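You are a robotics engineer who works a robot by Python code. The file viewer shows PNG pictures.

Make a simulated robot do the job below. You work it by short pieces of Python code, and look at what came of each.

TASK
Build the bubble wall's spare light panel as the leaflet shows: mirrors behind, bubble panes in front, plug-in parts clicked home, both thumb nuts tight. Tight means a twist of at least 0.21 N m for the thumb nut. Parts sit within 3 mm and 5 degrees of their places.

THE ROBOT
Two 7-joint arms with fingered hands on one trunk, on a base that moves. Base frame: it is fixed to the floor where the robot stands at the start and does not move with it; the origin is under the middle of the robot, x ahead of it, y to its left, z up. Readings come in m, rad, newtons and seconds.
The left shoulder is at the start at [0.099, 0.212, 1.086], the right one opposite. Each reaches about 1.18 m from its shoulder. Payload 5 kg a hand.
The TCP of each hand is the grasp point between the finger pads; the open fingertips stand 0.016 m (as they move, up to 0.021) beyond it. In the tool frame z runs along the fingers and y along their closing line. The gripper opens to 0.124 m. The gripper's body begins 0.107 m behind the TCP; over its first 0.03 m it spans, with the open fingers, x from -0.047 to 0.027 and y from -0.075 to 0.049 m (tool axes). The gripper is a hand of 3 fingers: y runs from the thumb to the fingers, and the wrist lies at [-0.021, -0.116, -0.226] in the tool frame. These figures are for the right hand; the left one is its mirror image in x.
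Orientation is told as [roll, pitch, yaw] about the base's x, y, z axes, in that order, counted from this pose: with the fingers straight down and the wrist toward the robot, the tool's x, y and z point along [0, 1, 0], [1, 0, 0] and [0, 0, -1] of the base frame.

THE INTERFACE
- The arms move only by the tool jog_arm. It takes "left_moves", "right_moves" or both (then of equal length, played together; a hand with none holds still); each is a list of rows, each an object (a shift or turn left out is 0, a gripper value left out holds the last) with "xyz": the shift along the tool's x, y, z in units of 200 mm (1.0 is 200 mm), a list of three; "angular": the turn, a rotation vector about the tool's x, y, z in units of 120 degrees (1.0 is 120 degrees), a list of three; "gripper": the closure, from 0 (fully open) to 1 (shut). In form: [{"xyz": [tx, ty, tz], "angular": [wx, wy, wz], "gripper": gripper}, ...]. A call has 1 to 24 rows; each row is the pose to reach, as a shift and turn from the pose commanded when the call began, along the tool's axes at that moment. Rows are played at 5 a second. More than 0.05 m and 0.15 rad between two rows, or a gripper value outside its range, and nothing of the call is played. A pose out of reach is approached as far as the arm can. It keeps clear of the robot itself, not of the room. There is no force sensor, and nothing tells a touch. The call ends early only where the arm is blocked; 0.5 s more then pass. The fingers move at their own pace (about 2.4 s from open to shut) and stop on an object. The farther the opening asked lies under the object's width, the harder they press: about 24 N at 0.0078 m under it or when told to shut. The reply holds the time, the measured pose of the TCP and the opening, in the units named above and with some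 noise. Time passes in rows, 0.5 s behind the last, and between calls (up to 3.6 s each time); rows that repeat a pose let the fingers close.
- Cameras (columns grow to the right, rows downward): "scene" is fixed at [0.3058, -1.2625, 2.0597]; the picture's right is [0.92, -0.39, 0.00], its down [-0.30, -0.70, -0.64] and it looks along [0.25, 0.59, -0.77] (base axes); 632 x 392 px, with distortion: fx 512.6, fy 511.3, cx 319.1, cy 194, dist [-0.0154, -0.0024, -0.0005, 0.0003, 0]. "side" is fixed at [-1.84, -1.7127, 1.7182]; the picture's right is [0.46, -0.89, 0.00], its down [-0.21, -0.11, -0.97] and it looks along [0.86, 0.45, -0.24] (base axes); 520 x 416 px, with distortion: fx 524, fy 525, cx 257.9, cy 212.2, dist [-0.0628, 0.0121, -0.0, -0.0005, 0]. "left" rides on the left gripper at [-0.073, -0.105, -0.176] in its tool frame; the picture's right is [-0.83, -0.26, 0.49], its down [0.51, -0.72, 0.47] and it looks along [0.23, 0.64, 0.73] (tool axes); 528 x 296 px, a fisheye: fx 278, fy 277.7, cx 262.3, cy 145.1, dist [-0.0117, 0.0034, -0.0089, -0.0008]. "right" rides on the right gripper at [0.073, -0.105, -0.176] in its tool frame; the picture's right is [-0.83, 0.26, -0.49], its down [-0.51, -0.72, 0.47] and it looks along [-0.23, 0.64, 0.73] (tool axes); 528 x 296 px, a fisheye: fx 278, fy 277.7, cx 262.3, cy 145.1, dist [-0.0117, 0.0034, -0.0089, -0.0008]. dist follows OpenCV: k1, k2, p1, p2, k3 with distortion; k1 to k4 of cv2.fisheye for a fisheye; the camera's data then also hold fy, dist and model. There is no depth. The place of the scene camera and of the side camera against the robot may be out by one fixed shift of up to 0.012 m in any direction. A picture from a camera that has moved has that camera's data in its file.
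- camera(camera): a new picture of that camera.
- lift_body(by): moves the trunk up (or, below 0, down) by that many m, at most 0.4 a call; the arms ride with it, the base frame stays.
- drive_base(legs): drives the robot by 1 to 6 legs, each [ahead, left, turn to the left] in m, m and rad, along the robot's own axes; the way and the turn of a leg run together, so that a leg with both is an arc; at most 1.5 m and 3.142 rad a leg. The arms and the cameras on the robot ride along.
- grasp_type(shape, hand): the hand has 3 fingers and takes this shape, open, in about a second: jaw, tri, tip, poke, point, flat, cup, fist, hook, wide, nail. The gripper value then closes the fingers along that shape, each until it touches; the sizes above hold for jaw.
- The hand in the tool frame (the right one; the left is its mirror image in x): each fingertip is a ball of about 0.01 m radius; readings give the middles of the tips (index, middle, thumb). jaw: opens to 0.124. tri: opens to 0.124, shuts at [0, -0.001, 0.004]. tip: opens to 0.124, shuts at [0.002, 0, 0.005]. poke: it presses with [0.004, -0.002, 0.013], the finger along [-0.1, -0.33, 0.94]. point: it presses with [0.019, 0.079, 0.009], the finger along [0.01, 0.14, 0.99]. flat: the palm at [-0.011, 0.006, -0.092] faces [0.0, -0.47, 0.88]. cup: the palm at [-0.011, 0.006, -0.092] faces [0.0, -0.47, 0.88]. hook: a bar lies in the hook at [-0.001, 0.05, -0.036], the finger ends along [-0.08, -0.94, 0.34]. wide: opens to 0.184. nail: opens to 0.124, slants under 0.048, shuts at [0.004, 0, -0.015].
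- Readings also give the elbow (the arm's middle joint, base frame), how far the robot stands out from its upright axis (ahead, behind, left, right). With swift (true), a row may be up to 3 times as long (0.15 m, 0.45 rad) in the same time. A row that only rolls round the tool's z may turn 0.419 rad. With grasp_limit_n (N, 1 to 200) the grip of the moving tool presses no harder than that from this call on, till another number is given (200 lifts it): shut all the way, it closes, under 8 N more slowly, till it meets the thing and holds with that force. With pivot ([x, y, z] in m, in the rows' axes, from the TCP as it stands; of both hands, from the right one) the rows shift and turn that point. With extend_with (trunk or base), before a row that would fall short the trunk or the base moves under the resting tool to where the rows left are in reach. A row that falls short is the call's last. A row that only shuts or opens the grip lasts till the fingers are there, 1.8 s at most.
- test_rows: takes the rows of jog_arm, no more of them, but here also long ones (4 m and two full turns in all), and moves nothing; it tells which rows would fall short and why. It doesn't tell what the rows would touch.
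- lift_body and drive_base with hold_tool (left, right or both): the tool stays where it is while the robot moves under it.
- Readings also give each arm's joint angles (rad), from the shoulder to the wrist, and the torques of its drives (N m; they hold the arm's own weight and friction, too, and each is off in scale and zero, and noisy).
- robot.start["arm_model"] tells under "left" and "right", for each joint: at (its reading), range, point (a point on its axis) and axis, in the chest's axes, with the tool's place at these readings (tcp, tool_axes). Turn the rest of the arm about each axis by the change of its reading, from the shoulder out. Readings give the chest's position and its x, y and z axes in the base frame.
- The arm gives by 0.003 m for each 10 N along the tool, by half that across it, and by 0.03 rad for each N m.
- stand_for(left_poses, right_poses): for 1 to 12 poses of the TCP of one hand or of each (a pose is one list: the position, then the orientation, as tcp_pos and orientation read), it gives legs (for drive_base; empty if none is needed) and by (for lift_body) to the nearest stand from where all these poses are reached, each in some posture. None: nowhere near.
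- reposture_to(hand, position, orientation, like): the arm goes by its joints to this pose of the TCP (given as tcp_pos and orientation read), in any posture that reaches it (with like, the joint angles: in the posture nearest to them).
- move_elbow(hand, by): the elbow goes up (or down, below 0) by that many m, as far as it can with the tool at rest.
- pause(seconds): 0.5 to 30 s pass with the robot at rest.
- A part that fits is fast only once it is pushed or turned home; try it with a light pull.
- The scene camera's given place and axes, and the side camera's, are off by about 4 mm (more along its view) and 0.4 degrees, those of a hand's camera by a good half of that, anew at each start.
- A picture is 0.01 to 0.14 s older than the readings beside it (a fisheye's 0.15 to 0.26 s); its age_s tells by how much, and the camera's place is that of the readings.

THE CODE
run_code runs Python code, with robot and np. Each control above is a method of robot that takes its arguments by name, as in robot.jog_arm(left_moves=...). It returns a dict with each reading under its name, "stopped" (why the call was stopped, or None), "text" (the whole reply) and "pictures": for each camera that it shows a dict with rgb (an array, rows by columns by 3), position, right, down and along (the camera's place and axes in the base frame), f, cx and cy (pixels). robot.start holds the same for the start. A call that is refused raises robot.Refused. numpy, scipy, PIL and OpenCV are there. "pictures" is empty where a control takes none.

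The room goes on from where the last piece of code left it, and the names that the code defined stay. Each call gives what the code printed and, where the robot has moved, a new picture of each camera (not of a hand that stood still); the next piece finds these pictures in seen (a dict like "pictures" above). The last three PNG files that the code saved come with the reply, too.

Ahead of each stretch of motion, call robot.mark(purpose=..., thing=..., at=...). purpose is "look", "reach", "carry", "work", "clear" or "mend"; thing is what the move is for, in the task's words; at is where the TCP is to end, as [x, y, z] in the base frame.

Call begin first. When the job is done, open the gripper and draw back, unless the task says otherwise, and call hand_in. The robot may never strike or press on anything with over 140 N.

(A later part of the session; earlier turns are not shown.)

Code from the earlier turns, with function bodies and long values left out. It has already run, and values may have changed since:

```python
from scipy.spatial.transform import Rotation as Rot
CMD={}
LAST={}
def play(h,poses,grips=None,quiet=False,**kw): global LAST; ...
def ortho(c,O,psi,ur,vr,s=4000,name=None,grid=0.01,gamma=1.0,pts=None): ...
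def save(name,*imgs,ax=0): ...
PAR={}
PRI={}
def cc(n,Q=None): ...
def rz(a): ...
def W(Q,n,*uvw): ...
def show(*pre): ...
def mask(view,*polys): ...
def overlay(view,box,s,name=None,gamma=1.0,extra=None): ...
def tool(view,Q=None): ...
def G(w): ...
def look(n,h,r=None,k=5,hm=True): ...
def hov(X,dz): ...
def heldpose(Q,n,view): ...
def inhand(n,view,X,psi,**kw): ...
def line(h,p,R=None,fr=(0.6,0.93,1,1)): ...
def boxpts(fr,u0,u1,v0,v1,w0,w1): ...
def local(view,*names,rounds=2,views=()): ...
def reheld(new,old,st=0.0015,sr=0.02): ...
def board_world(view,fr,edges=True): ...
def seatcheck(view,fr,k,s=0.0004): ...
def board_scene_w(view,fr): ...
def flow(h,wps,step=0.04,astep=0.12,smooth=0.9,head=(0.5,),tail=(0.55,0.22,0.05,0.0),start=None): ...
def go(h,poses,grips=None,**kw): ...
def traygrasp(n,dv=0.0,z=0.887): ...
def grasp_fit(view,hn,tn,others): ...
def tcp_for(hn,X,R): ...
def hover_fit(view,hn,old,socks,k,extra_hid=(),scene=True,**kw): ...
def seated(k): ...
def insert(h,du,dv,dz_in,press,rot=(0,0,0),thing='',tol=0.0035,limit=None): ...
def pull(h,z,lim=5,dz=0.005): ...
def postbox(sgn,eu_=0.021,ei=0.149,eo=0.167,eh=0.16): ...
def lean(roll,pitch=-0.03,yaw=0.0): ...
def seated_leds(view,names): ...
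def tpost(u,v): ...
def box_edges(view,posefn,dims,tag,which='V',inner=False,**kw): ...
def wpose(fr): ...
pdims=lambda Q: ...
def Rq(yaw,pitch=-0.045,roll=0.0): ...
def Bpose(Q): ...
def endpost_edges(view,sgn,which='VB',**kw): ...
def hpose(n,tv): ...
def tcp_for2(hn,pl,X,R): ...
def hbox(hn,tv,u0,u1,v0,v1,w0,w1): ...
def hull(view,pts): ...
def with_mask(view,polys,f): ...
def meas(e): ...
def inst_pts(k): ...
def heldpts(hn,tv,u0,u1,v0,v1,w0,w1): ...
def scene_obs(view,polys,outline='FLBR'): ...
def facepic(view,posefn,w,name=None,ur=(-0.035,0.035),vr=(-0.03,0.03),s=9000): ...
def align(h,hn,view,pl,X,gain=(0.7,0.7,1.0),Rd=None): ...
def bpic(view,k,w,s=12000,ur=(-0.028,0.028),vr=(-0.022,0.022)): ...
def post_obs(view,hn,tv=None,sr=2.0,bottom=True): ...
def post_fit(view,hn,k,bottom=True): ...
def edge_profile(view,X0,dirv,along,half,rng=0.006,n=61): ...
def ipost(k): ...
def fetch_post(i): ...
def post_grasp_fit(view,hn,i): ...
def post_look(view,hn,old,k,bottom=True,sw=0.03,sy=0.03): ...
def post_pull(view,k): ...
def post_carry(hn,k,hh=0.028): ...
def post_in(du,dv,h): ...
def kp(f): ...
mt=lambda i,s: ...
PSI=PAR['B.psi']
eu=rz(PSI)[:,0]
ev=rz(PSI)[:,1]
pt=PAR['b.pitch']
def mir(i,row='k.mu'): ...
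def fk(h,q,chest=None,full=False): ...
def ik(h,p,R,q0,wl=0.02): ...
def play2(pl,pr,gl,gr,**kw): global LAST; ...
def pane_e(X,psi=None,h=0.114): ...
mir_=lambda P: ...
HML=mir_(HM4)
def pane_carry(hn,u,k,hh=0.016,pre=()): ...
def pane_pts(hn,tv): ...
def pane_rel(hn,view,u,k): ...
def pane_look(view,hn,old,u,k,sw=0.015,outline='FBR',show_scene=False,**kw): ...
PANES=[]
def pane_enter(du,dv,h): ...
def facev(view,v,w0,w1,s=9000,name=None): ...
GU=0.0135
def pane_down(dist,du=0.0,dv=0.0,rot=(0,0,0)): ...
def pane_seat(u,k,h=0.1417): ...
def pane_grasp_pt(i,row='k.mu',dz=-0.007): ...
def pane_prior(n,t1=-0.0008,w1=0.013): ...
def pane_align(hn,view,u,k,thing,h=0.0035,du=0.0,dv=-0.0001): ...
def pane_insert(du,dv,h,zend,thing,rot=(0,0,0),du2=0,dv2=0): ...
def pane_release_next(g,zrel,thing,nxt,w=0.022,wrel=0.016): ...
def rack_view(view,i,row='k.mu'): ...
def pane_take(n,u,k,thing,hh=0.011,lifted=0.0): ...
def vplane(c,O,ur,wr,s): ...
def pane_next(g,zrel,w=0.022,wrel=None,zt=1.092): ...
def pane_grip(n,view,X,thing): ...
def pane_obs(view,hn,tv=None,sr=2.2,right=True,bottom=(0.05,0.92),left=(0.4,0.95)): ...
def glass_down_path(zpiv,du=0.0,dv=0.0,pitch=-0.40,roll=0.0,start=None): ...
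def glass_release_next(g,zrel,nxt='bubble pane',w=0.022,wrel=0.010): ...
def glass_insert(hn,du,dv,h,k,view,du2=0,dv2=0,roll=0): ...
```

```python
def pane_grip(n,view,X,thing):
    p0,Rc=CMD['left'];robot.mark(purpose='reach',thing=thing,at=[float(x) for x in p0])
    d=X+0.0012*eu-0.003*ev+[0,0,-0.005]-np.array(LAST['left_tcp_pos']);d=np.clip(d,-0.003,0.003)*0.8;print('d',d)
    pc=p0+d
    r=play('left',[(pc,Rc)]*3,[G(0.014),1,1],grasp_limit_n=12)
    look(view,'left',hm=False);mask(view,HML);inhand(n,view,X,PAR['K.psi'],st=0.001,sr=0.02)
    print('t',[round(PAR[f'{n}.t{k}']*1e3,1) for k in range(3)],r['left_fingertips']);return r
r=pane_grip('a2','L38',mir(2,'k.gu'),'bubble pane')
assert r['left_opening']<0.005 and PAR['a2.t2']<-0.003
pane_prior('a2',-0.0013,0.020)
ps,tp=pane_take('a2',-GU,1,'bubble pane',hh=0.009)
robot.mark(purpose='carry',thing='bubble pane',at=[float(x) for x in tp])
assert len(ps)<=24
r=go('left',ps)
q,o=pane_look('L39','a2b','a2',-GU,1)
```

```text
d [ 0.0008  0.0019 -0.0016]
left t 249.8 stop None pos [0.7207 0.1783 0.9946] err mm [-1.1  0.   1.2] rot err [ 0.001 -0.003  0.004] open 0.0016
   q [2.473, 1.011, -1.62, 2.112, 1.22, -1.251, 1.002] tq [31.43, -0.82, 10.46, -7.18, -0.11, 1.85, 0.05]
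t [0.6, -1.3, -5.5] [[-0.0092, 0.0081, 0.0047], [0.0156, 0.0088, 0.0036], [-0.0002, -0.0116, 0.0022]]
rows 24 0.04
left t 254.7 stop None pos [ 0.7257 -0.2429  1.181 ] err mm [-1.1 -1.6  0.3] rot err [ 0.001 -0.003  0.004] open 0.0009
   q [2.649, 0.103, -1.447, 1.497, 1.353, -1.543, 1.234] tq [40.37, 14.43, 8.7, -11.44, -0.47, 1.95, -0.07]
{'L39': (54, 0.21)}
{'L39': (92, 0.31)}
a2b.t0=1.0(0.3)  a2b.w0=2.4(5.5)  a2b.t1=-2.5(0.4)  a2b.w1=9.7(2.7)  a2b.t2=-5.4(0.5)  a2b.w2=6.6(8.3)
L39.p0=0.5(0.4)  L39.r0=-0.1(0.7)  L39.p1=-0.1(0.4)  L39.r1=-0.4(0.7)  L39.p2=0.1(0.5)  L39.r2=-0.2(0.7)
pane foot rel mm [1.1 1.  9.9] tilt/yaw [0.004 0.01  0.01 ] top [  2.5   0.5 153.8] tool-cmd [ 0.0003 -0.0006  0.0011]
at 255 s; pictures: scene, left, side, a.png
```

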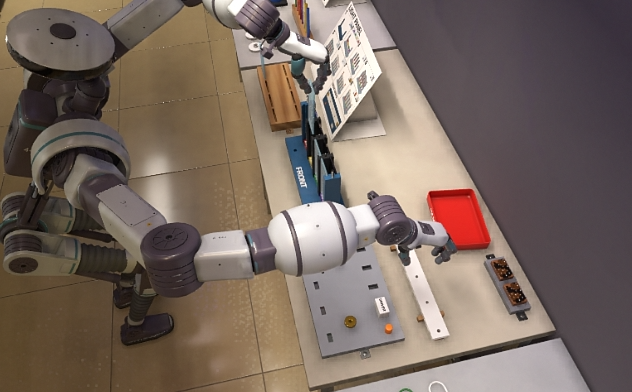

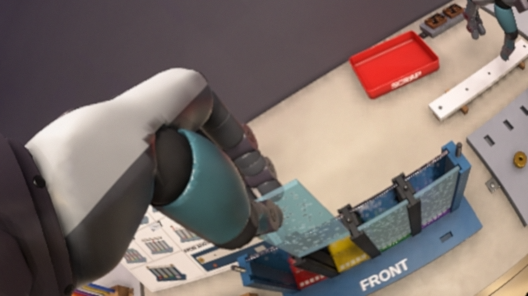

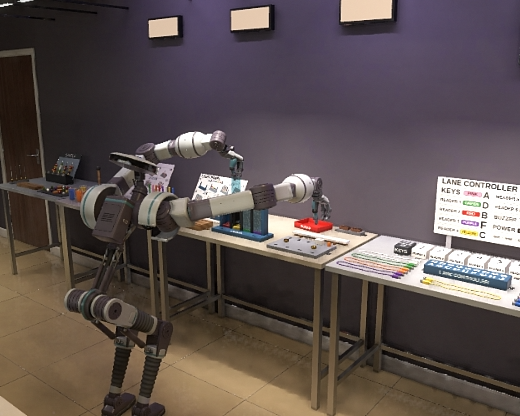

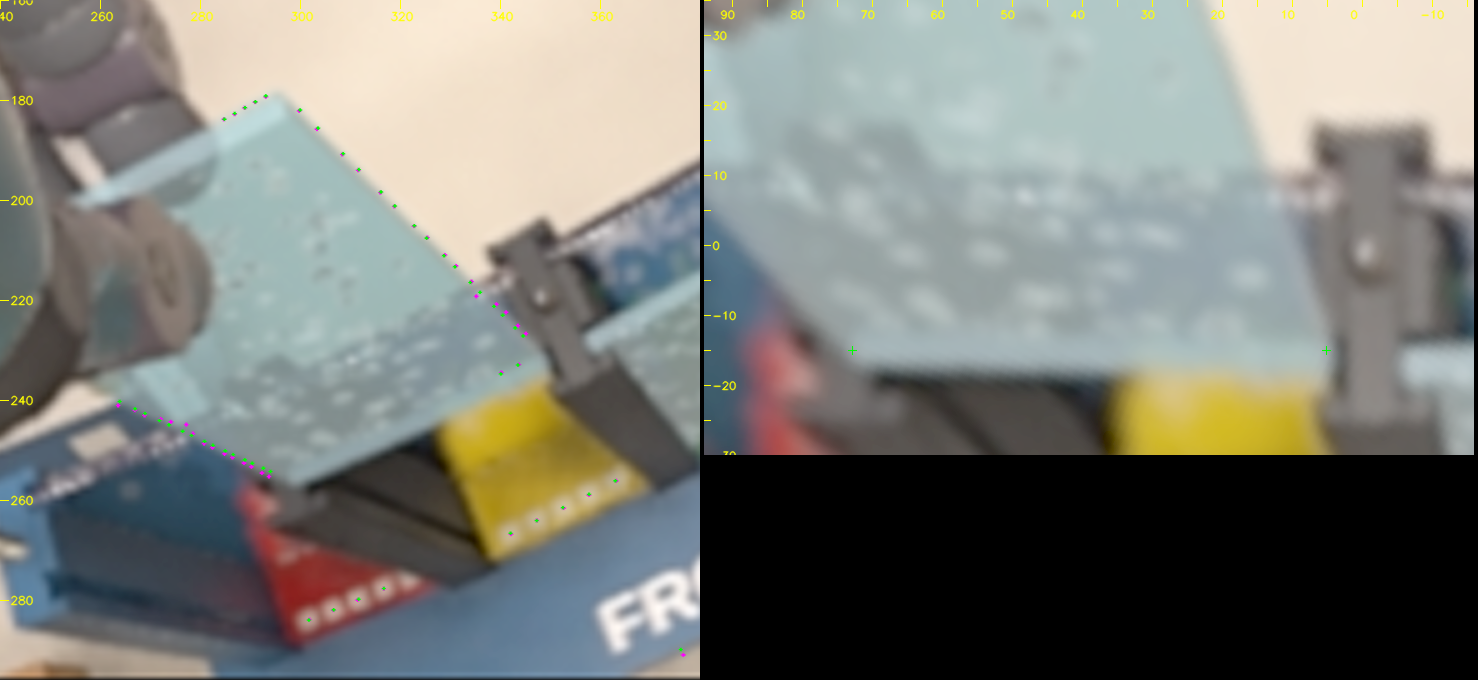

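```python
def refit(view,hn,u,k,**st):
    for a,b in st.items(): PAR[f'{hn}.{a}']=b;PRI[f'{hn}.{a}']=(b,PRI[f'{hn}.{a}'][1])
    local(view,hn,rounds=3);show(hn,view);q,o=pane_rel(hn,view,u,k)
    save('a.png',overlay(view,(240,160,380,296),7,gamma=0.7));return q,o
q,o=refit('L39','a2b',-GU,1,w1=0.04,t1=-0.002)
```

```text
{'L39': (103, 0.21)}
a2b.t0=1.0(0.3)  a2b.w0=-12.0(4.3)  a2b.t1=-2.4(0.3)  a2b.w1=40.1(3.1)  a2b.t2=-5.5(0.5)  a2b.w2=-11.5(8.0)
L39.p0=0.5(0.4)  L39.r0=-0.1(0.7)  L39.p1=-0.1(0.4)  L39.r1=-0.4(0.7)  L39.p2=0.1(0.5)  L39.r2=-0.2(0.7)
pane foot rel mm [-3.2 -1.2 10.1] tilt/yaw [-0.011  0.041 -0.008] top [  2.6   0.4 154. ] tool-cmd [ 0.0003 -0.0006  0.0011]
at 255 s; pictures: a.png
```

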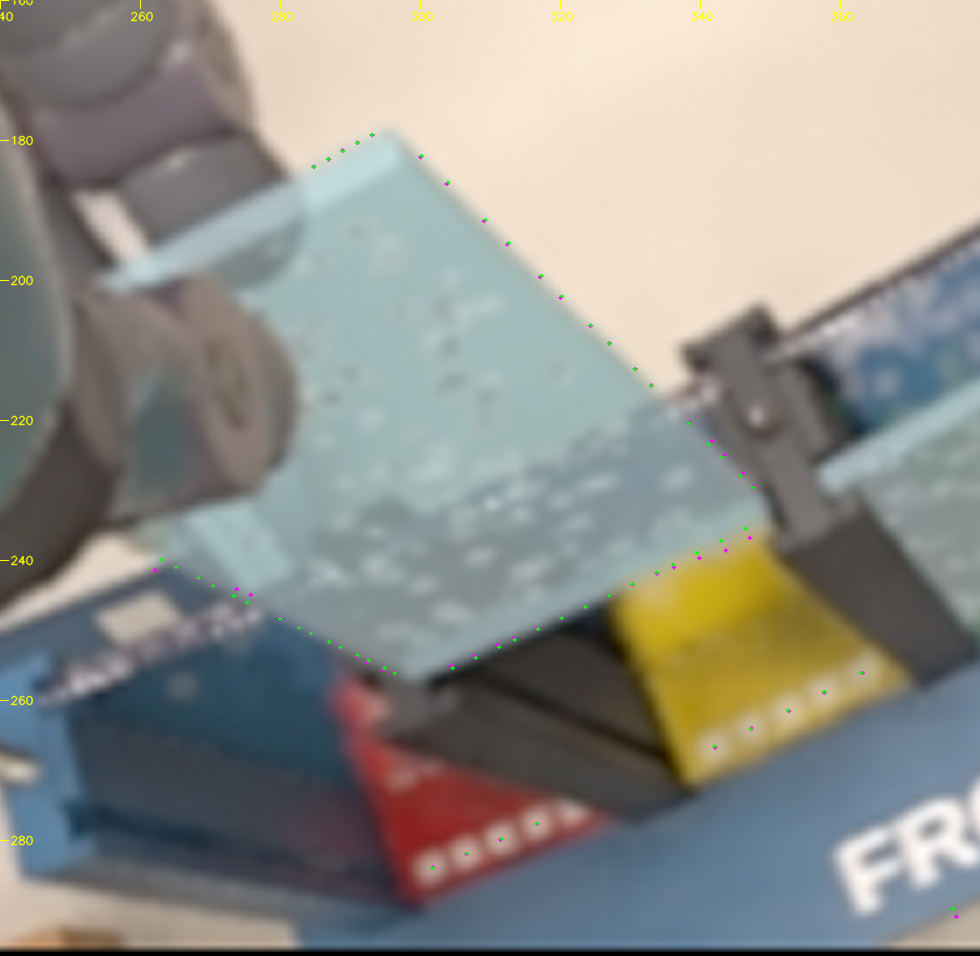

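```python
r=pane_align('a2b','L39',-GU,1,'bubble pane',du=0.0003,dv=-0.0006,h=0.004)
q,o=pane_look('L40','a2c','a2b',-GU,1,sw=0.012)
```

```text
shift [-0.4 -0.4 -5.9]
left t 255.7 stop None pos [ 0.7247 -0.2432  1.174 ] err mm [-1.6 -1.5 -0.7] rot err [-0.004 -0.003 -0.003] open 0.0009
   q [2.644, 0.113, -1.457, 1.532, 1.321, -1.531, 1.26] tq [39.65, 14.21, 8.69, -10.89, -0.54, 1.68, -0.05]
{'L40': (54, 0.3)}
{'L40': (103, 0.29)}
a2c.t0=1.1(0.3)  a2c.w0=-14.1(4.1)  a2c.t1=-2.3(0.3)  a2c.w1=44.5(3.1)  a2c.t2=-5.6(0.5)  a2c.w2=-17.0(7.5)
L40.p0=-0.0(0.4)  L40.r0=0.2(0.7)  L40.p1=0.1(0.4)  L40.r1=-0.1(0.7)  L40.p2=0.3(0.5)  L40.r2=-0.3(0.7)
pane foot rel mm [-1.3 -0.6  3. ] tilt/yaw [-0.011  0.016 -0.014] top [  1.    0.9 147. ] tool-cmd [-0.0007  0.0004 -0.    ]
at 256 s; pictures: scene, left, side, a.png
```

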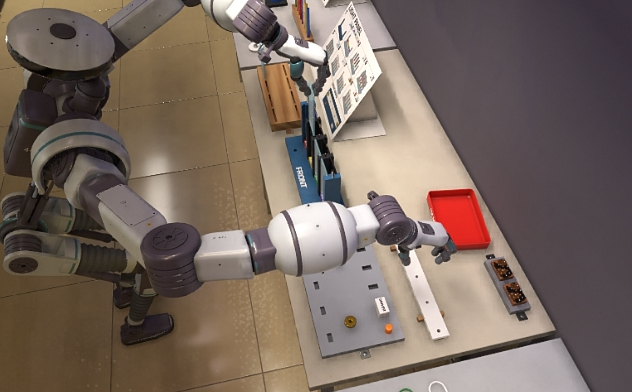

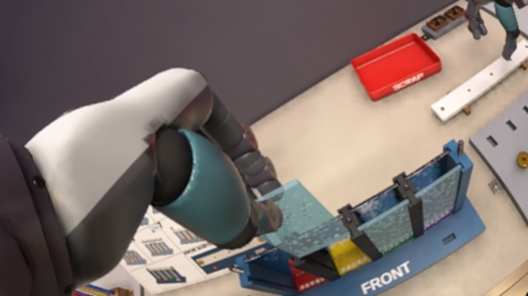

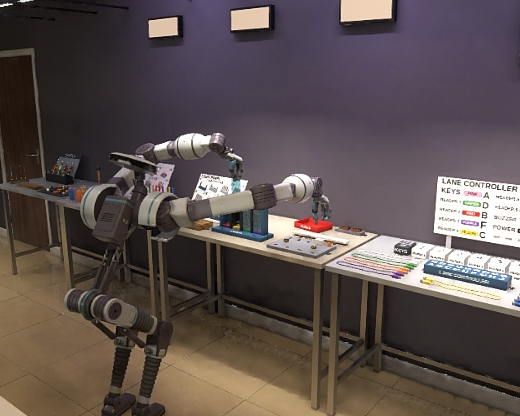

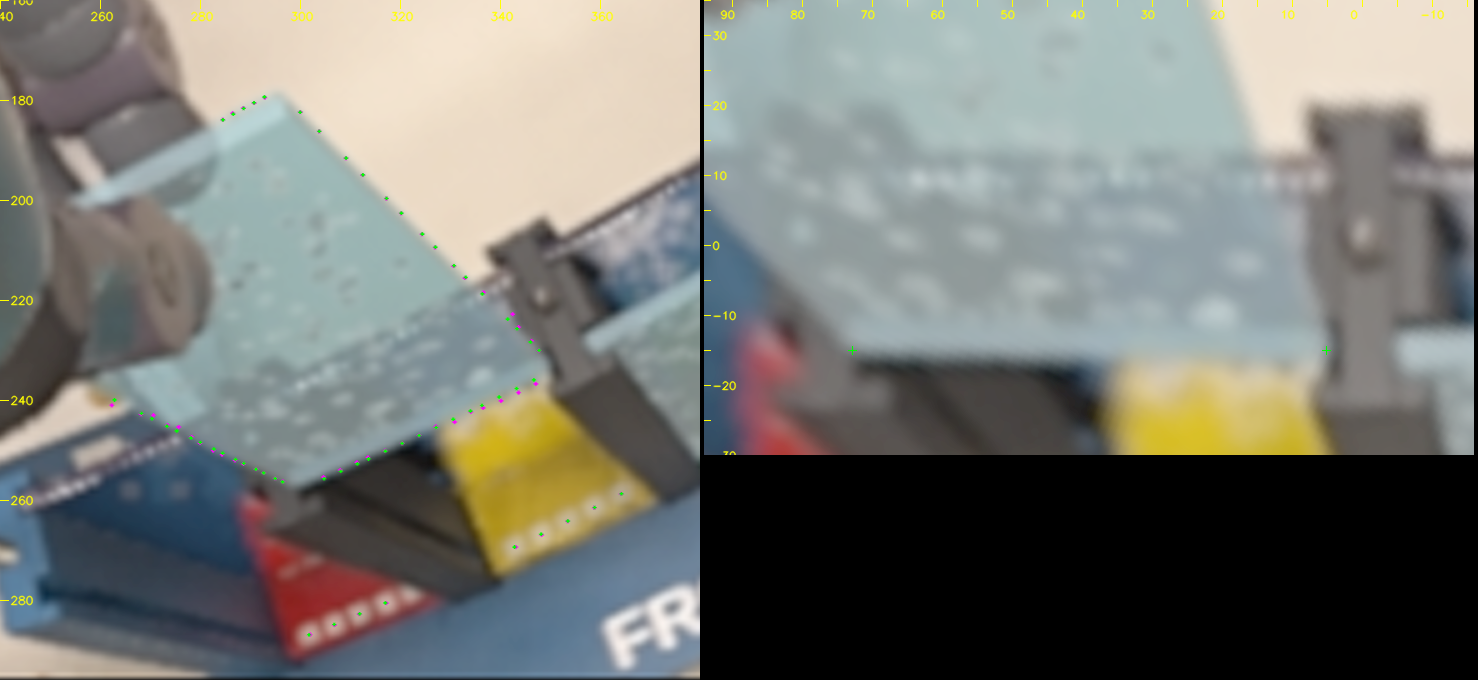

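```python
glass_insert('a2c',0.0014,0.0005,0.003,1,'L41',du2=-0.0014,dv2=-0.0012,roll=0.008)
```

```text
left t 257.2 stop None pos [ 0.7246 -0.2428  1.1698] err mm [-3.2 -1.4  6.1] rot err [-0.005 -0.002 -0.003] open 0.0015
   q [2.635, 0.112, -1.457, 1.536, 1.312, -1.527, 1.265] tq [32.96, 12.89, 2.24, -7.97, 0.3, 0.15, -0.03]
z err 0.006065435190589552
CAUGHT
at 257 s; pictures: scene, left, side, a.png
```

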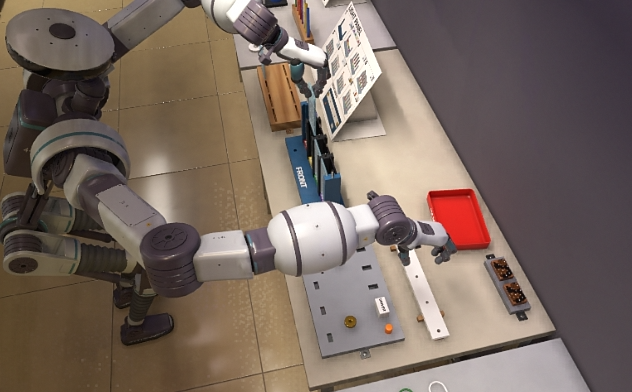

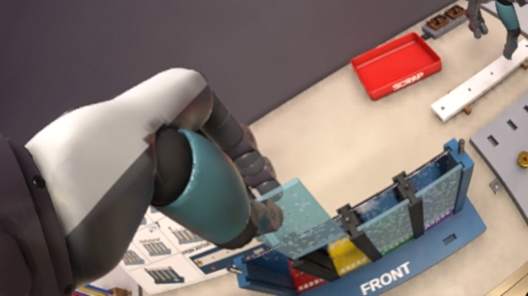

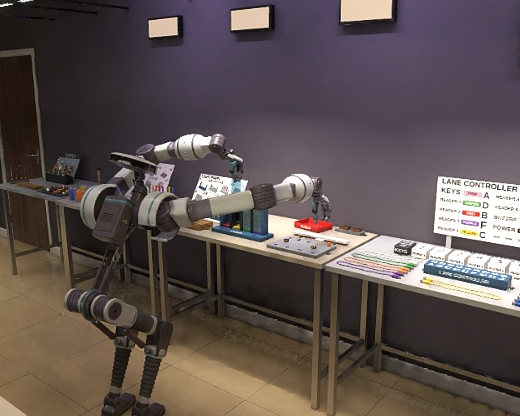

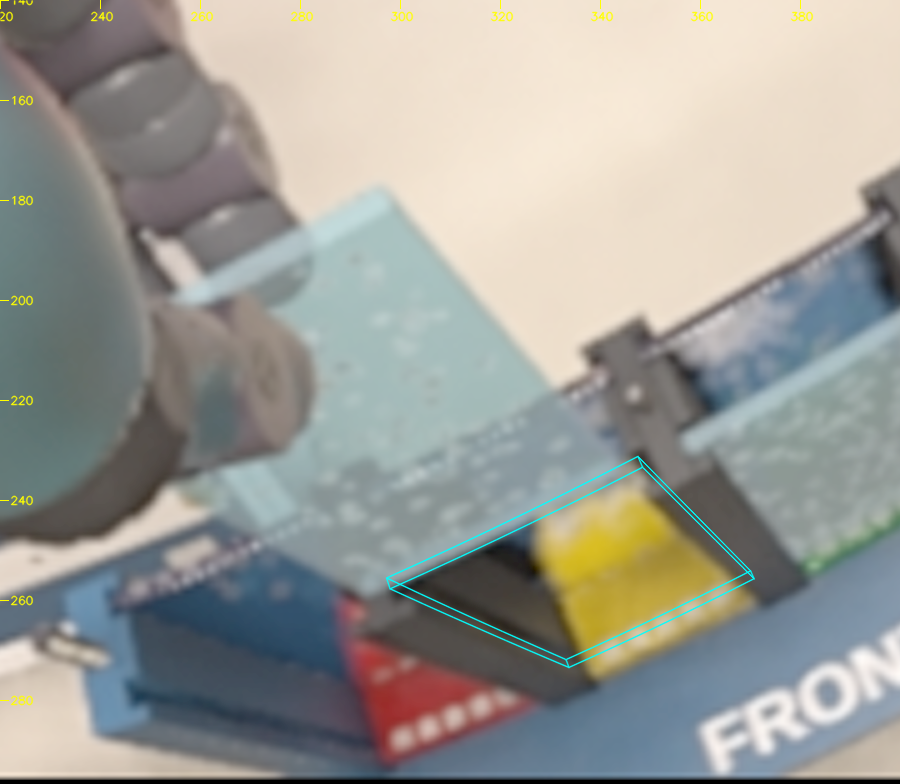

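```python
mask('L41',HML);reheld('a2d','a2c',0.001,0.04);PRI['a2d.t2']=(PAR['a2c.t2'],0.001)
PAR['a2d.w0']=0.03;PRI['a2d.w0']=(0.03,0.04)
scene_obs('L41',[HML,hull('L41',pane_pts('a2d','L41'))]+[hull('L41',boxpts('B',uu-0.003,uu+0.003,kk*pt/2-0.035,kk*pt/2+0.035,0.012,0.162)) for uu,kk in PANES],'FBR')
local('L41');pane_obs('L41','a2d',sr=3);q,o=refit('L41','a2d',-GU,1)
gp=[(-GU-0.0015,pt/2+t*0.0338) for t in(-1,1)]+[(0,0),(0,pt)]
save('b.png',*[ortho(cc(v),W(PAR,'B',0,0,0.16),PSI,(-0.03,0.03),(-0.016,0.096),8000,gamma=0.55,grid=0.005,pts=gp) for v in('L40','L41')],ax=0)
```

```text
{'L41': (54, 0.22)}
{'L41': (102, 0.22)}
a2d.t0=0.6(0.4)  a2d.w0=38.2(4.9)  a2d.t1=-2.2(0.5)  a2d.w1=30.9(4.1)  a2d.t2=-6.0(0.9)  a2d.w2=35.8(12.5)
L41.p0=1.3(0.3)  L41.r0=0.4(0.7)  L41.p1=0.5(0.3)  L41.r1=-1.1(0.7)  L41.p2=0.4(0.5)  L41.r2=-0.1(0.7)
pane foot rel mm [ 2.1  5.9 -1. ] tilt/yaw [0.039 0.002 0.038] top [  2.4   0.2 142.9] tool-cmd [-0.0009 -0.0002  0.0065]
at 257 s; pictures: a.png, b.png
```

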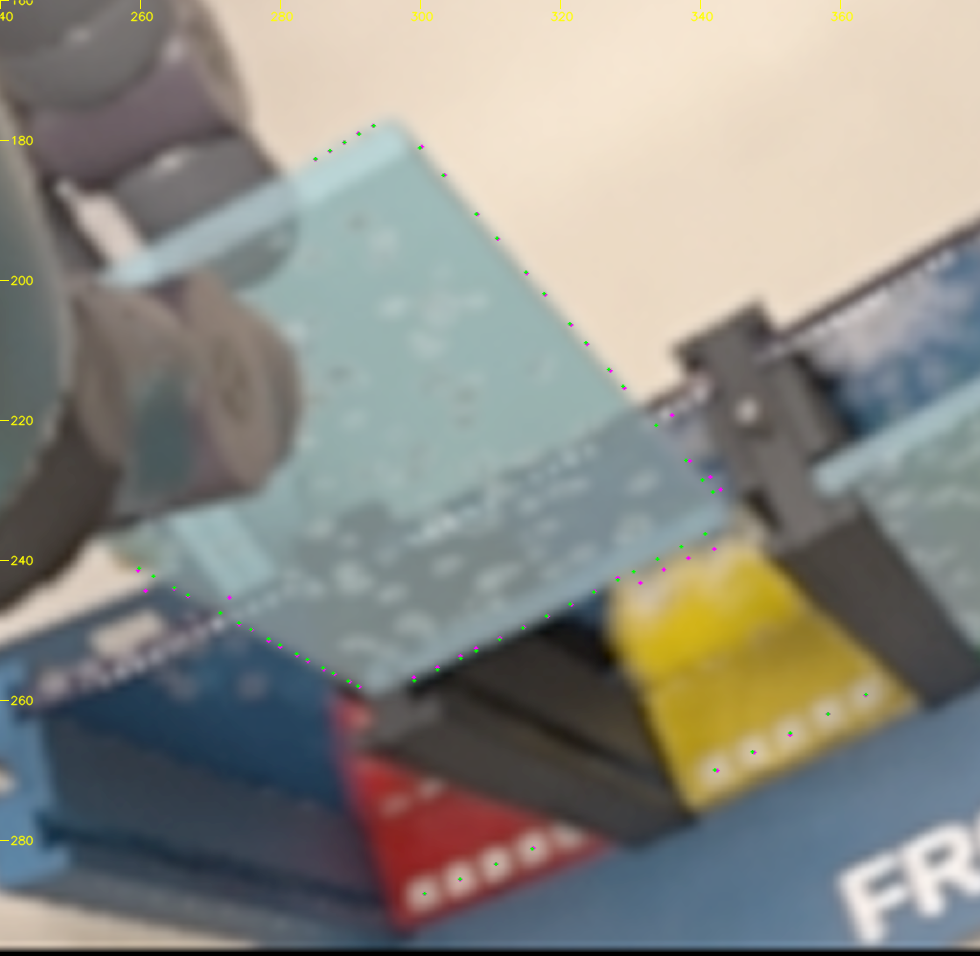

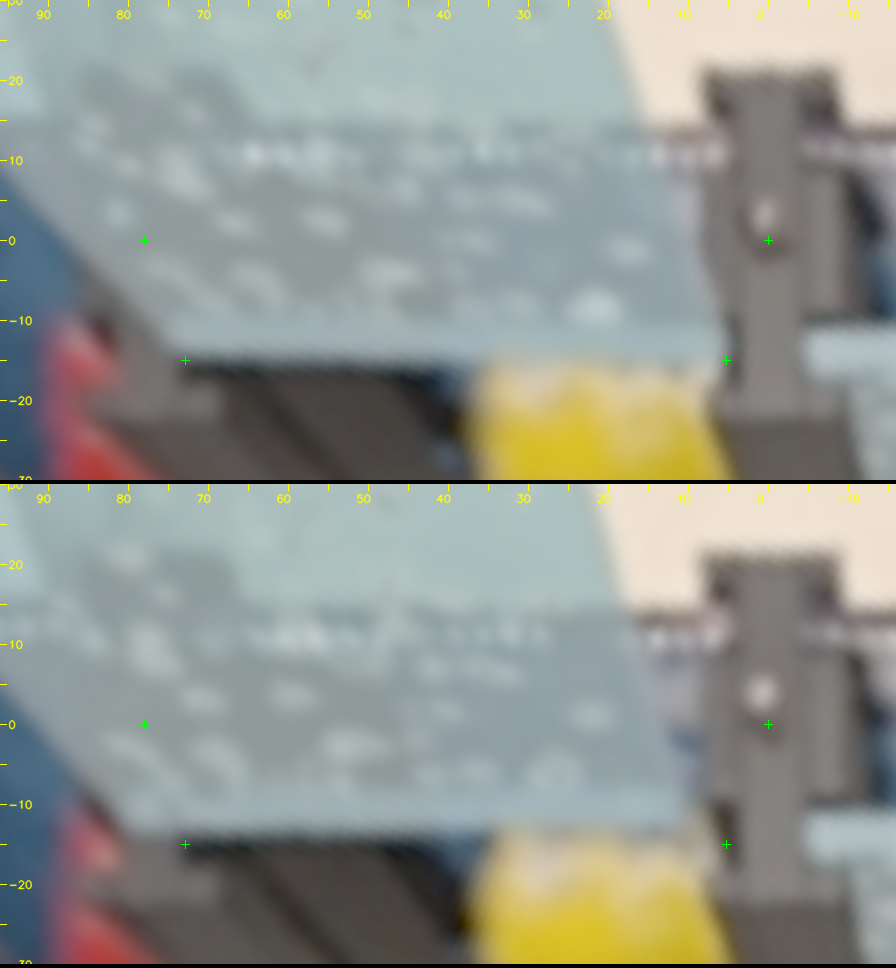

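```python
tp,Rn=align('left','a2d','L41',(0,0,-PAR['pn.h']),W(PAR,'B',-GU-0.0004,pt/2-0.0006,0.16+0.0035),gain=(0.6,0.6,0.4))
tp=tp+[0,0,0.0065];p0,Rc=CMD['left'];print(np.round(rz(PSI).T@(tp-p0)*1e3,1))
robot.mark(purpose='mend',thing='bubble pane',at=[float(x) for x in tp])
r=play('left',[(hov(p0,0.009),Rc)]+line('left',tp,Rn,fr=(0.9,1,1,1)))
q,o=pane_look('L42','a2e','a2d',-GU,1,sw=0.025,sr=3)
```

```text
[-2.7 -3.4 11.1]
left t 258.5 stop None pos [ 0.7237 -0.244   1.1741] err mm [-0.9  0.3 -0.8] rot err [ 0.    -0.005  0.003] open 0.0011
   q [2.634, 0.115, -1.443, 1.539, 1.314, -1.524, 1.265] tq [39.08, 12.92, 9.69, -12.12, -0.58, 1.68, 0.13]
{'L42': (54, 0.3)}
{'L42': (103, 0.3)}
a2e.t0=0.5(0.3)  a2e.w0=32.0(4.2)  a2e.t1=-2.2(0.4)  a2e.w1=35.8(4.0)  a2e.t2=-6.0(0.5)  a2e.w2=21.6(10.3)
L42.p0=0.6(0.4)  L42.r0=-0.4(0.7)  L42.p1=-0.5(0.4)  L42.r1=-0.6(0.7)  L42.p2=0.4(0.5)  L42.r2=-0.3(0.7)
pane foot rel mm [-0.  -0.2  3.4] tilt/yaw [0.016 0.006 0.016] top [  0.8  -2.4 147.4] tool-cmd [ 0.0004  0.0003 -0.0001]
at 259 s; pictures: scene, left, side, a.png
```

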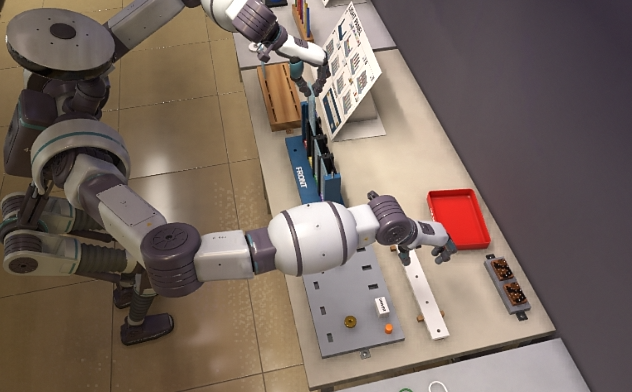

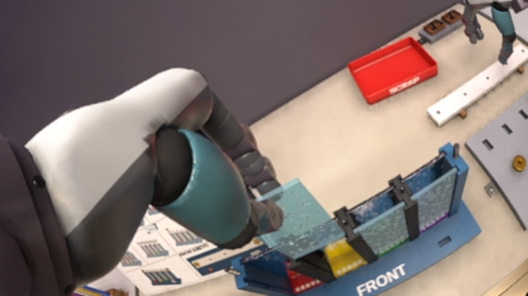

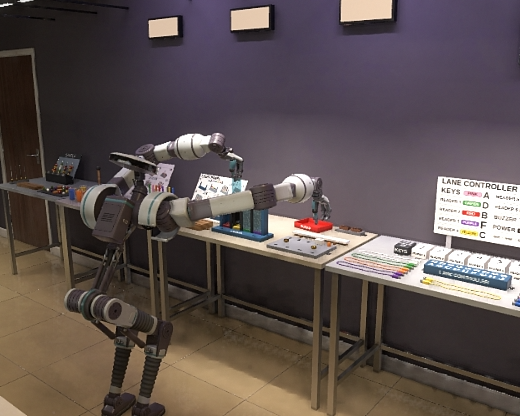

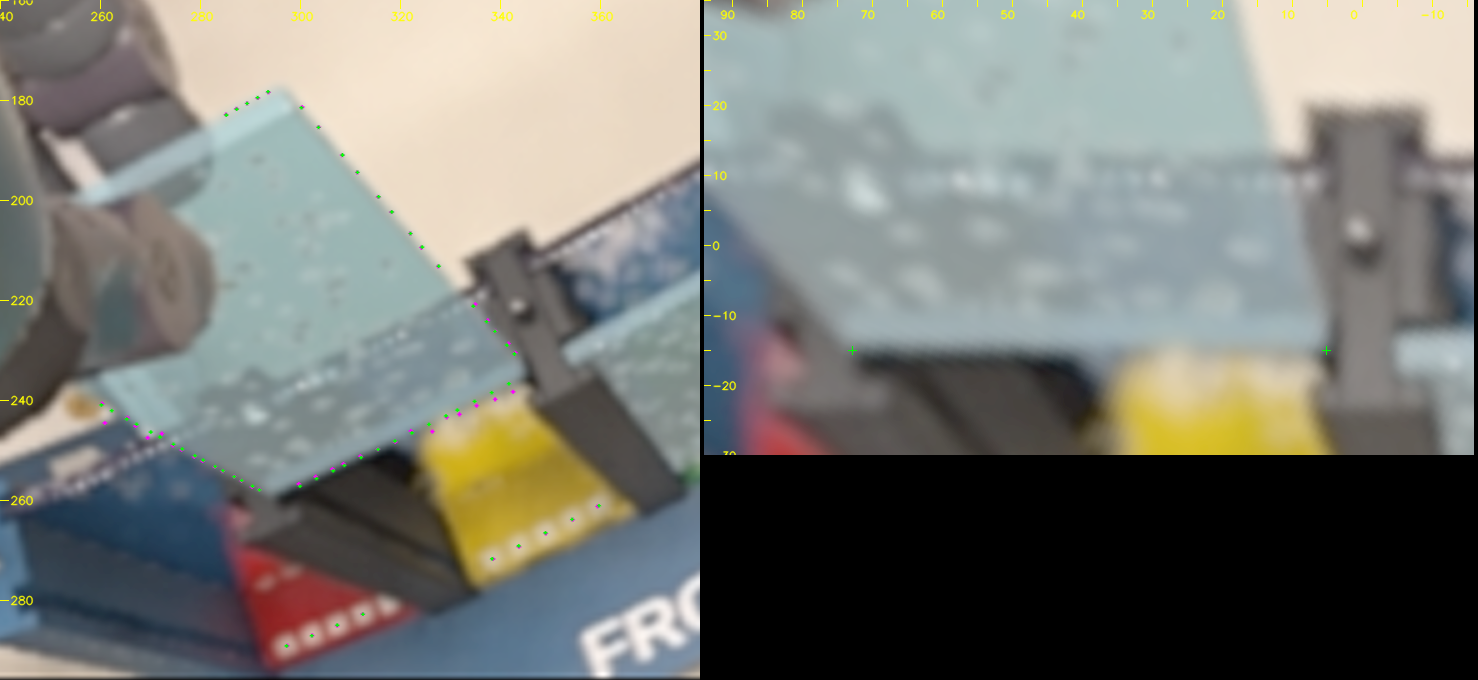

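```python
glass_insert('a2e',0.0002,-0.0005,0.0034,1,'L43',du2=-0.0004,dv2=0.0024,roll=-0.014)
```

```text
left t 260.1 stop None pos [ 0.7237 -0.2422  1.1699] err mm [-1.   2.6  6.4] rot err [-0.001 -0.002 -0.   ] open 0.0017
   q [2.635, 0.122, -1.456, 1.548, 1.318, -1.51, 1.267] tq [32.31, 6.92, 2.56, -8.84, 0.62, 1.96, 0.13]
z err 0.0064388513805295755
CAUGHT
at 260 s; pictures: scene, left, side, a.png
```

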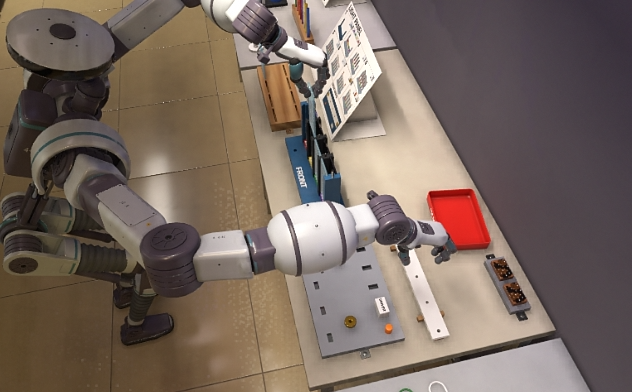

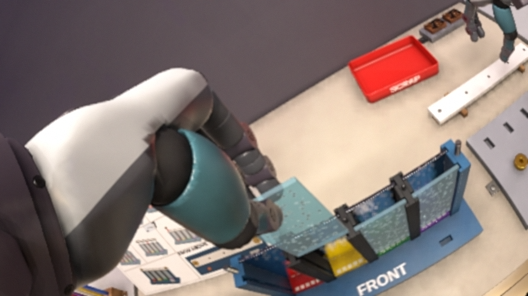

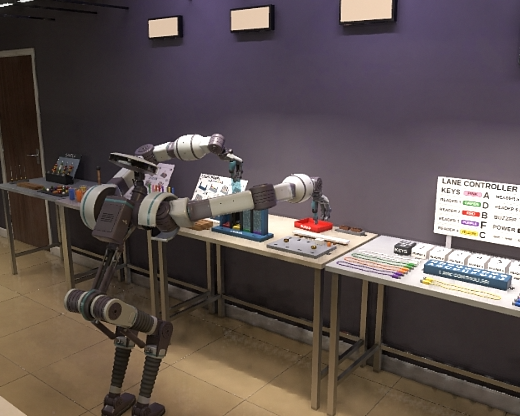

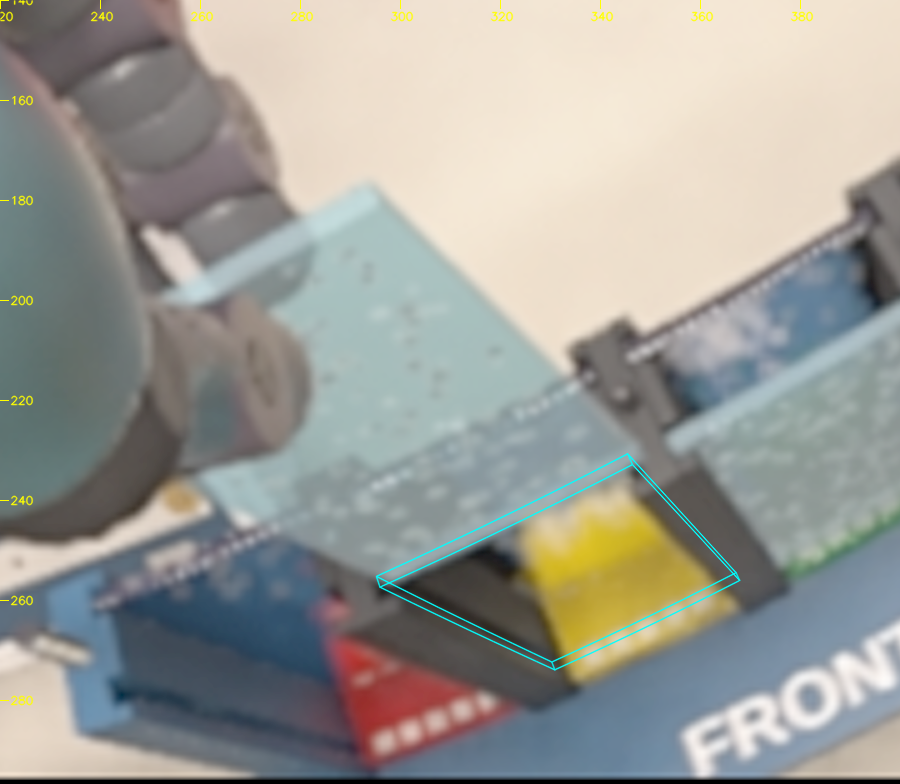

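```python
mask('L43',HML);reheld('a2f','a2e',0.001,0.04);PRI['a2f.t2']=(PAR['a2e.t2'],0.001)
PAR['a2f.w0']=-0.01;PRI['a2f.w0']=(-0.01,0.04)
scene_obs('L43',[HML,hull('L43',pane_pts('a2f','L43'))]+[hull('L43',boxpts('B',uu-0.003,uu+0.003,kk*pt/2-0.035,kk*pt/2+0.035,0.012,0.162)) for uu,kk in PANES],'FBR')
local('L43');pane_obs('L43','a2f',sr=3);q,o=refit('L43','a2f',-GU,1)
gp=[(-GU-0.0015,pt/2+t*0.0338) for t in(-1,1)]+[(0,0),(0,pt)]
save('b.png',*[ortho(cc(v),W(PAR,'B',0,0,0.16),PSI,(-0.028,0.026),(-0.016,0.096),9000,gamma=0.5,grid=0.005,pts=gp) for v in('L42','L43','L34')],ax=0)
```

```text
{'L43': (40, 0.22)}
{'L43': (91, 0.27)}
a2f.t0=1.5(0.4)  a2f.w0=-14.7(4.5)  a2f.t1=-1.9(0.5)  a2f.w1=32.5(4.2)  a2f.t2=-6.8(0.9)  a2f.w2=24.1(11.2)
L43.p0=1.4(0.4)  L43.r0=-0.5(0.7)  L43.p1=-0.5(0.3)  L43.r1=-1.2(0.7)  L43.p2=0.3(0.5)  L43.r2=0.5(0.7)
pane foot rel mm [ 1.  -3.9 -0.9] tilt/yaw [-0.032  0.003  0.015] top [  1.4   0.7 143. ] tool-cmd [0.0009 0.0028 0.0061]
at 260 s; pictures: a.png, b.png
```

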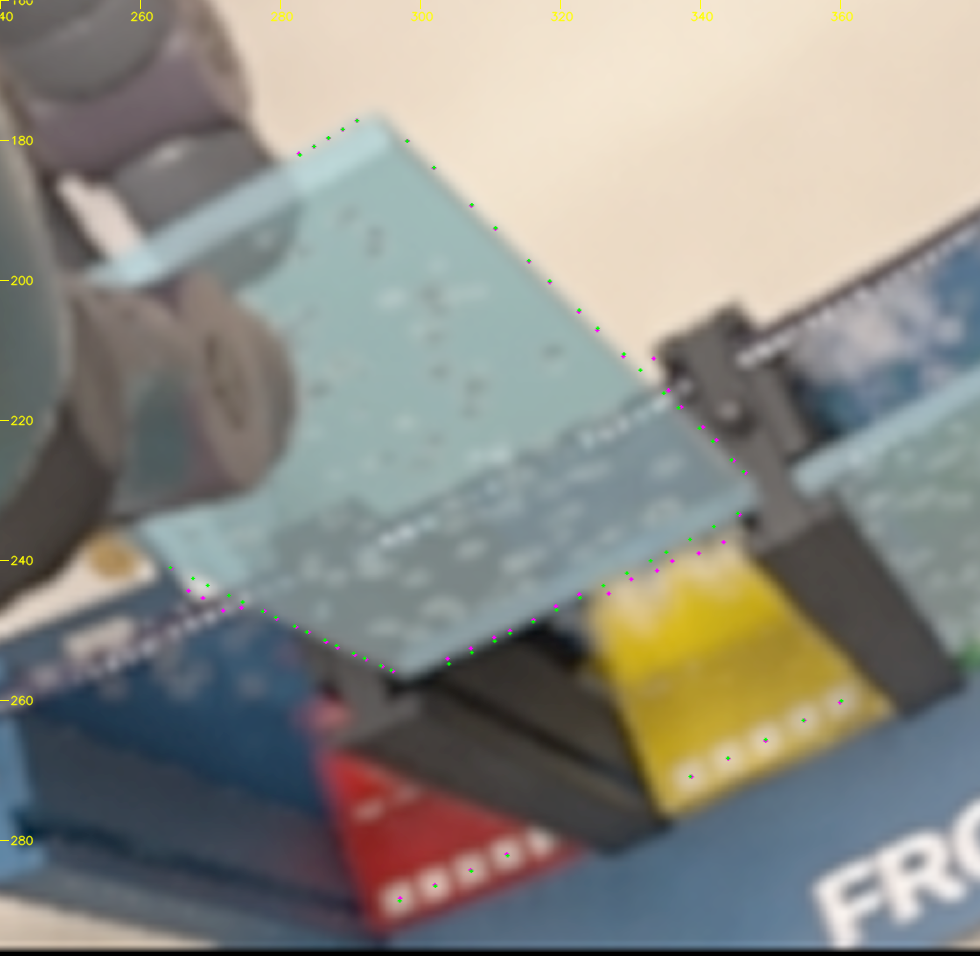

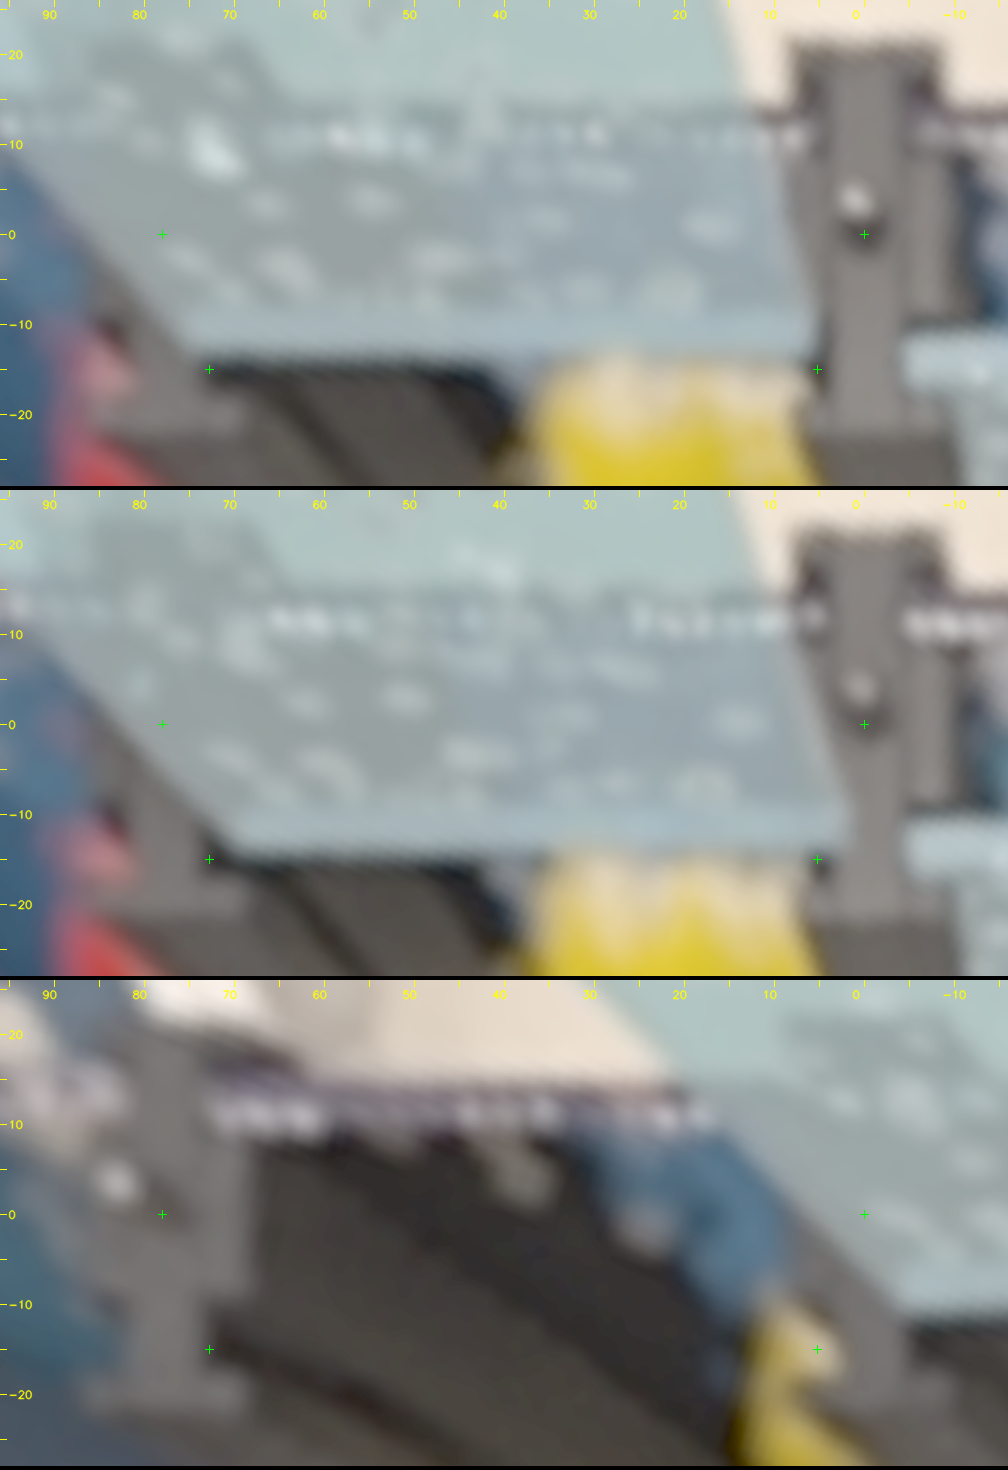

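```python
def foot_pose(hn,view,X,dw,off=(0.0002,0.0005,0.0)):
    """command that turns the held pane by dw (B axes) and puts its foot middle at X"""
    p,R=heldpose(PAR,hn,view);Xh=p+R@[0,0,-PAR['pn.h']];pt_,Rt=tool(view)
    dR=Rot.from_rotvec(rz(PSI)@np.array(dw,float)).as_matrix()
    return np.array(X)+dR@(pt_-Xh)-np.array(off),dR@CMD['left'][1]
tp,Rn=foot_pose('a2f','L43',W(PAR,'B',-GU+0.0002,pt/2-0.0025,0.1605),(-0.032,0,-0.005))
p0,Rc=CMD['left'];print(np.round(rz(PSI).T@(tp-p0)*1e3,1))
robot.mark(purpose='mend',thing='bubble pane',at=[float(x) for x in tp])
r=play('left',[(hov(p0,0.007)+0.0015*ev,Rc)]+[(p+[0,0,(tp[2]-p0[2])*(1-f)],R) for (p,R),f in zip(line('left',tp,Rn,fr=(0.7,1,1,1)),(0.7,1,1,1))])
q,o=pane_look('L44','a2g','a2f',-GU,1,sw=0.02,sr=2.5,bottom=(0.45,0.95))
```

```text
[-0.5  8.2  7.3]
left t 261.2 stop None pos [ 0.7245 -0.2361  1.1712] err mm [-1.1  0.5  0.4] rot err [-0.004 -0.002  0.001] open 0.0014
   q [2.621, 0.15, -1.438, 1.571, 1.318, -1.496, 1.279] tq [40.49, 10.96, 8.05, -8.8, -0.42, 1.67, 0.04]
{'L44': (54, 0.17)}
{'L44': (101, 0.22)}
a2g.t0=1.2(0.3)  a2g.w0=-5.8(4.1)  a2g.t1=-2.4(0.4)  a2g.w1=28.7(4.0)  a2g.t2=-6.7(0.5)  a2g.w2=14.8(10.1)
L44.p0=0.4(0.4)  L44.r0=0.6(0.7)  L44.p1=0.6(0.3)  L44.r1=-0.4(0.7)  L44.p2=0.1(0.5)  L44.r2=0.1(0.7)
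pane foot rel mm [-0.5 -0.3  0.7] tilt/yaw [-0.057  0.     0.002] top [ -0.4   7.9 144.4] tool-cmd [-0.0001  0.0021  0.0004]
at 261 s; pictures: scene, left, side, a.png
```

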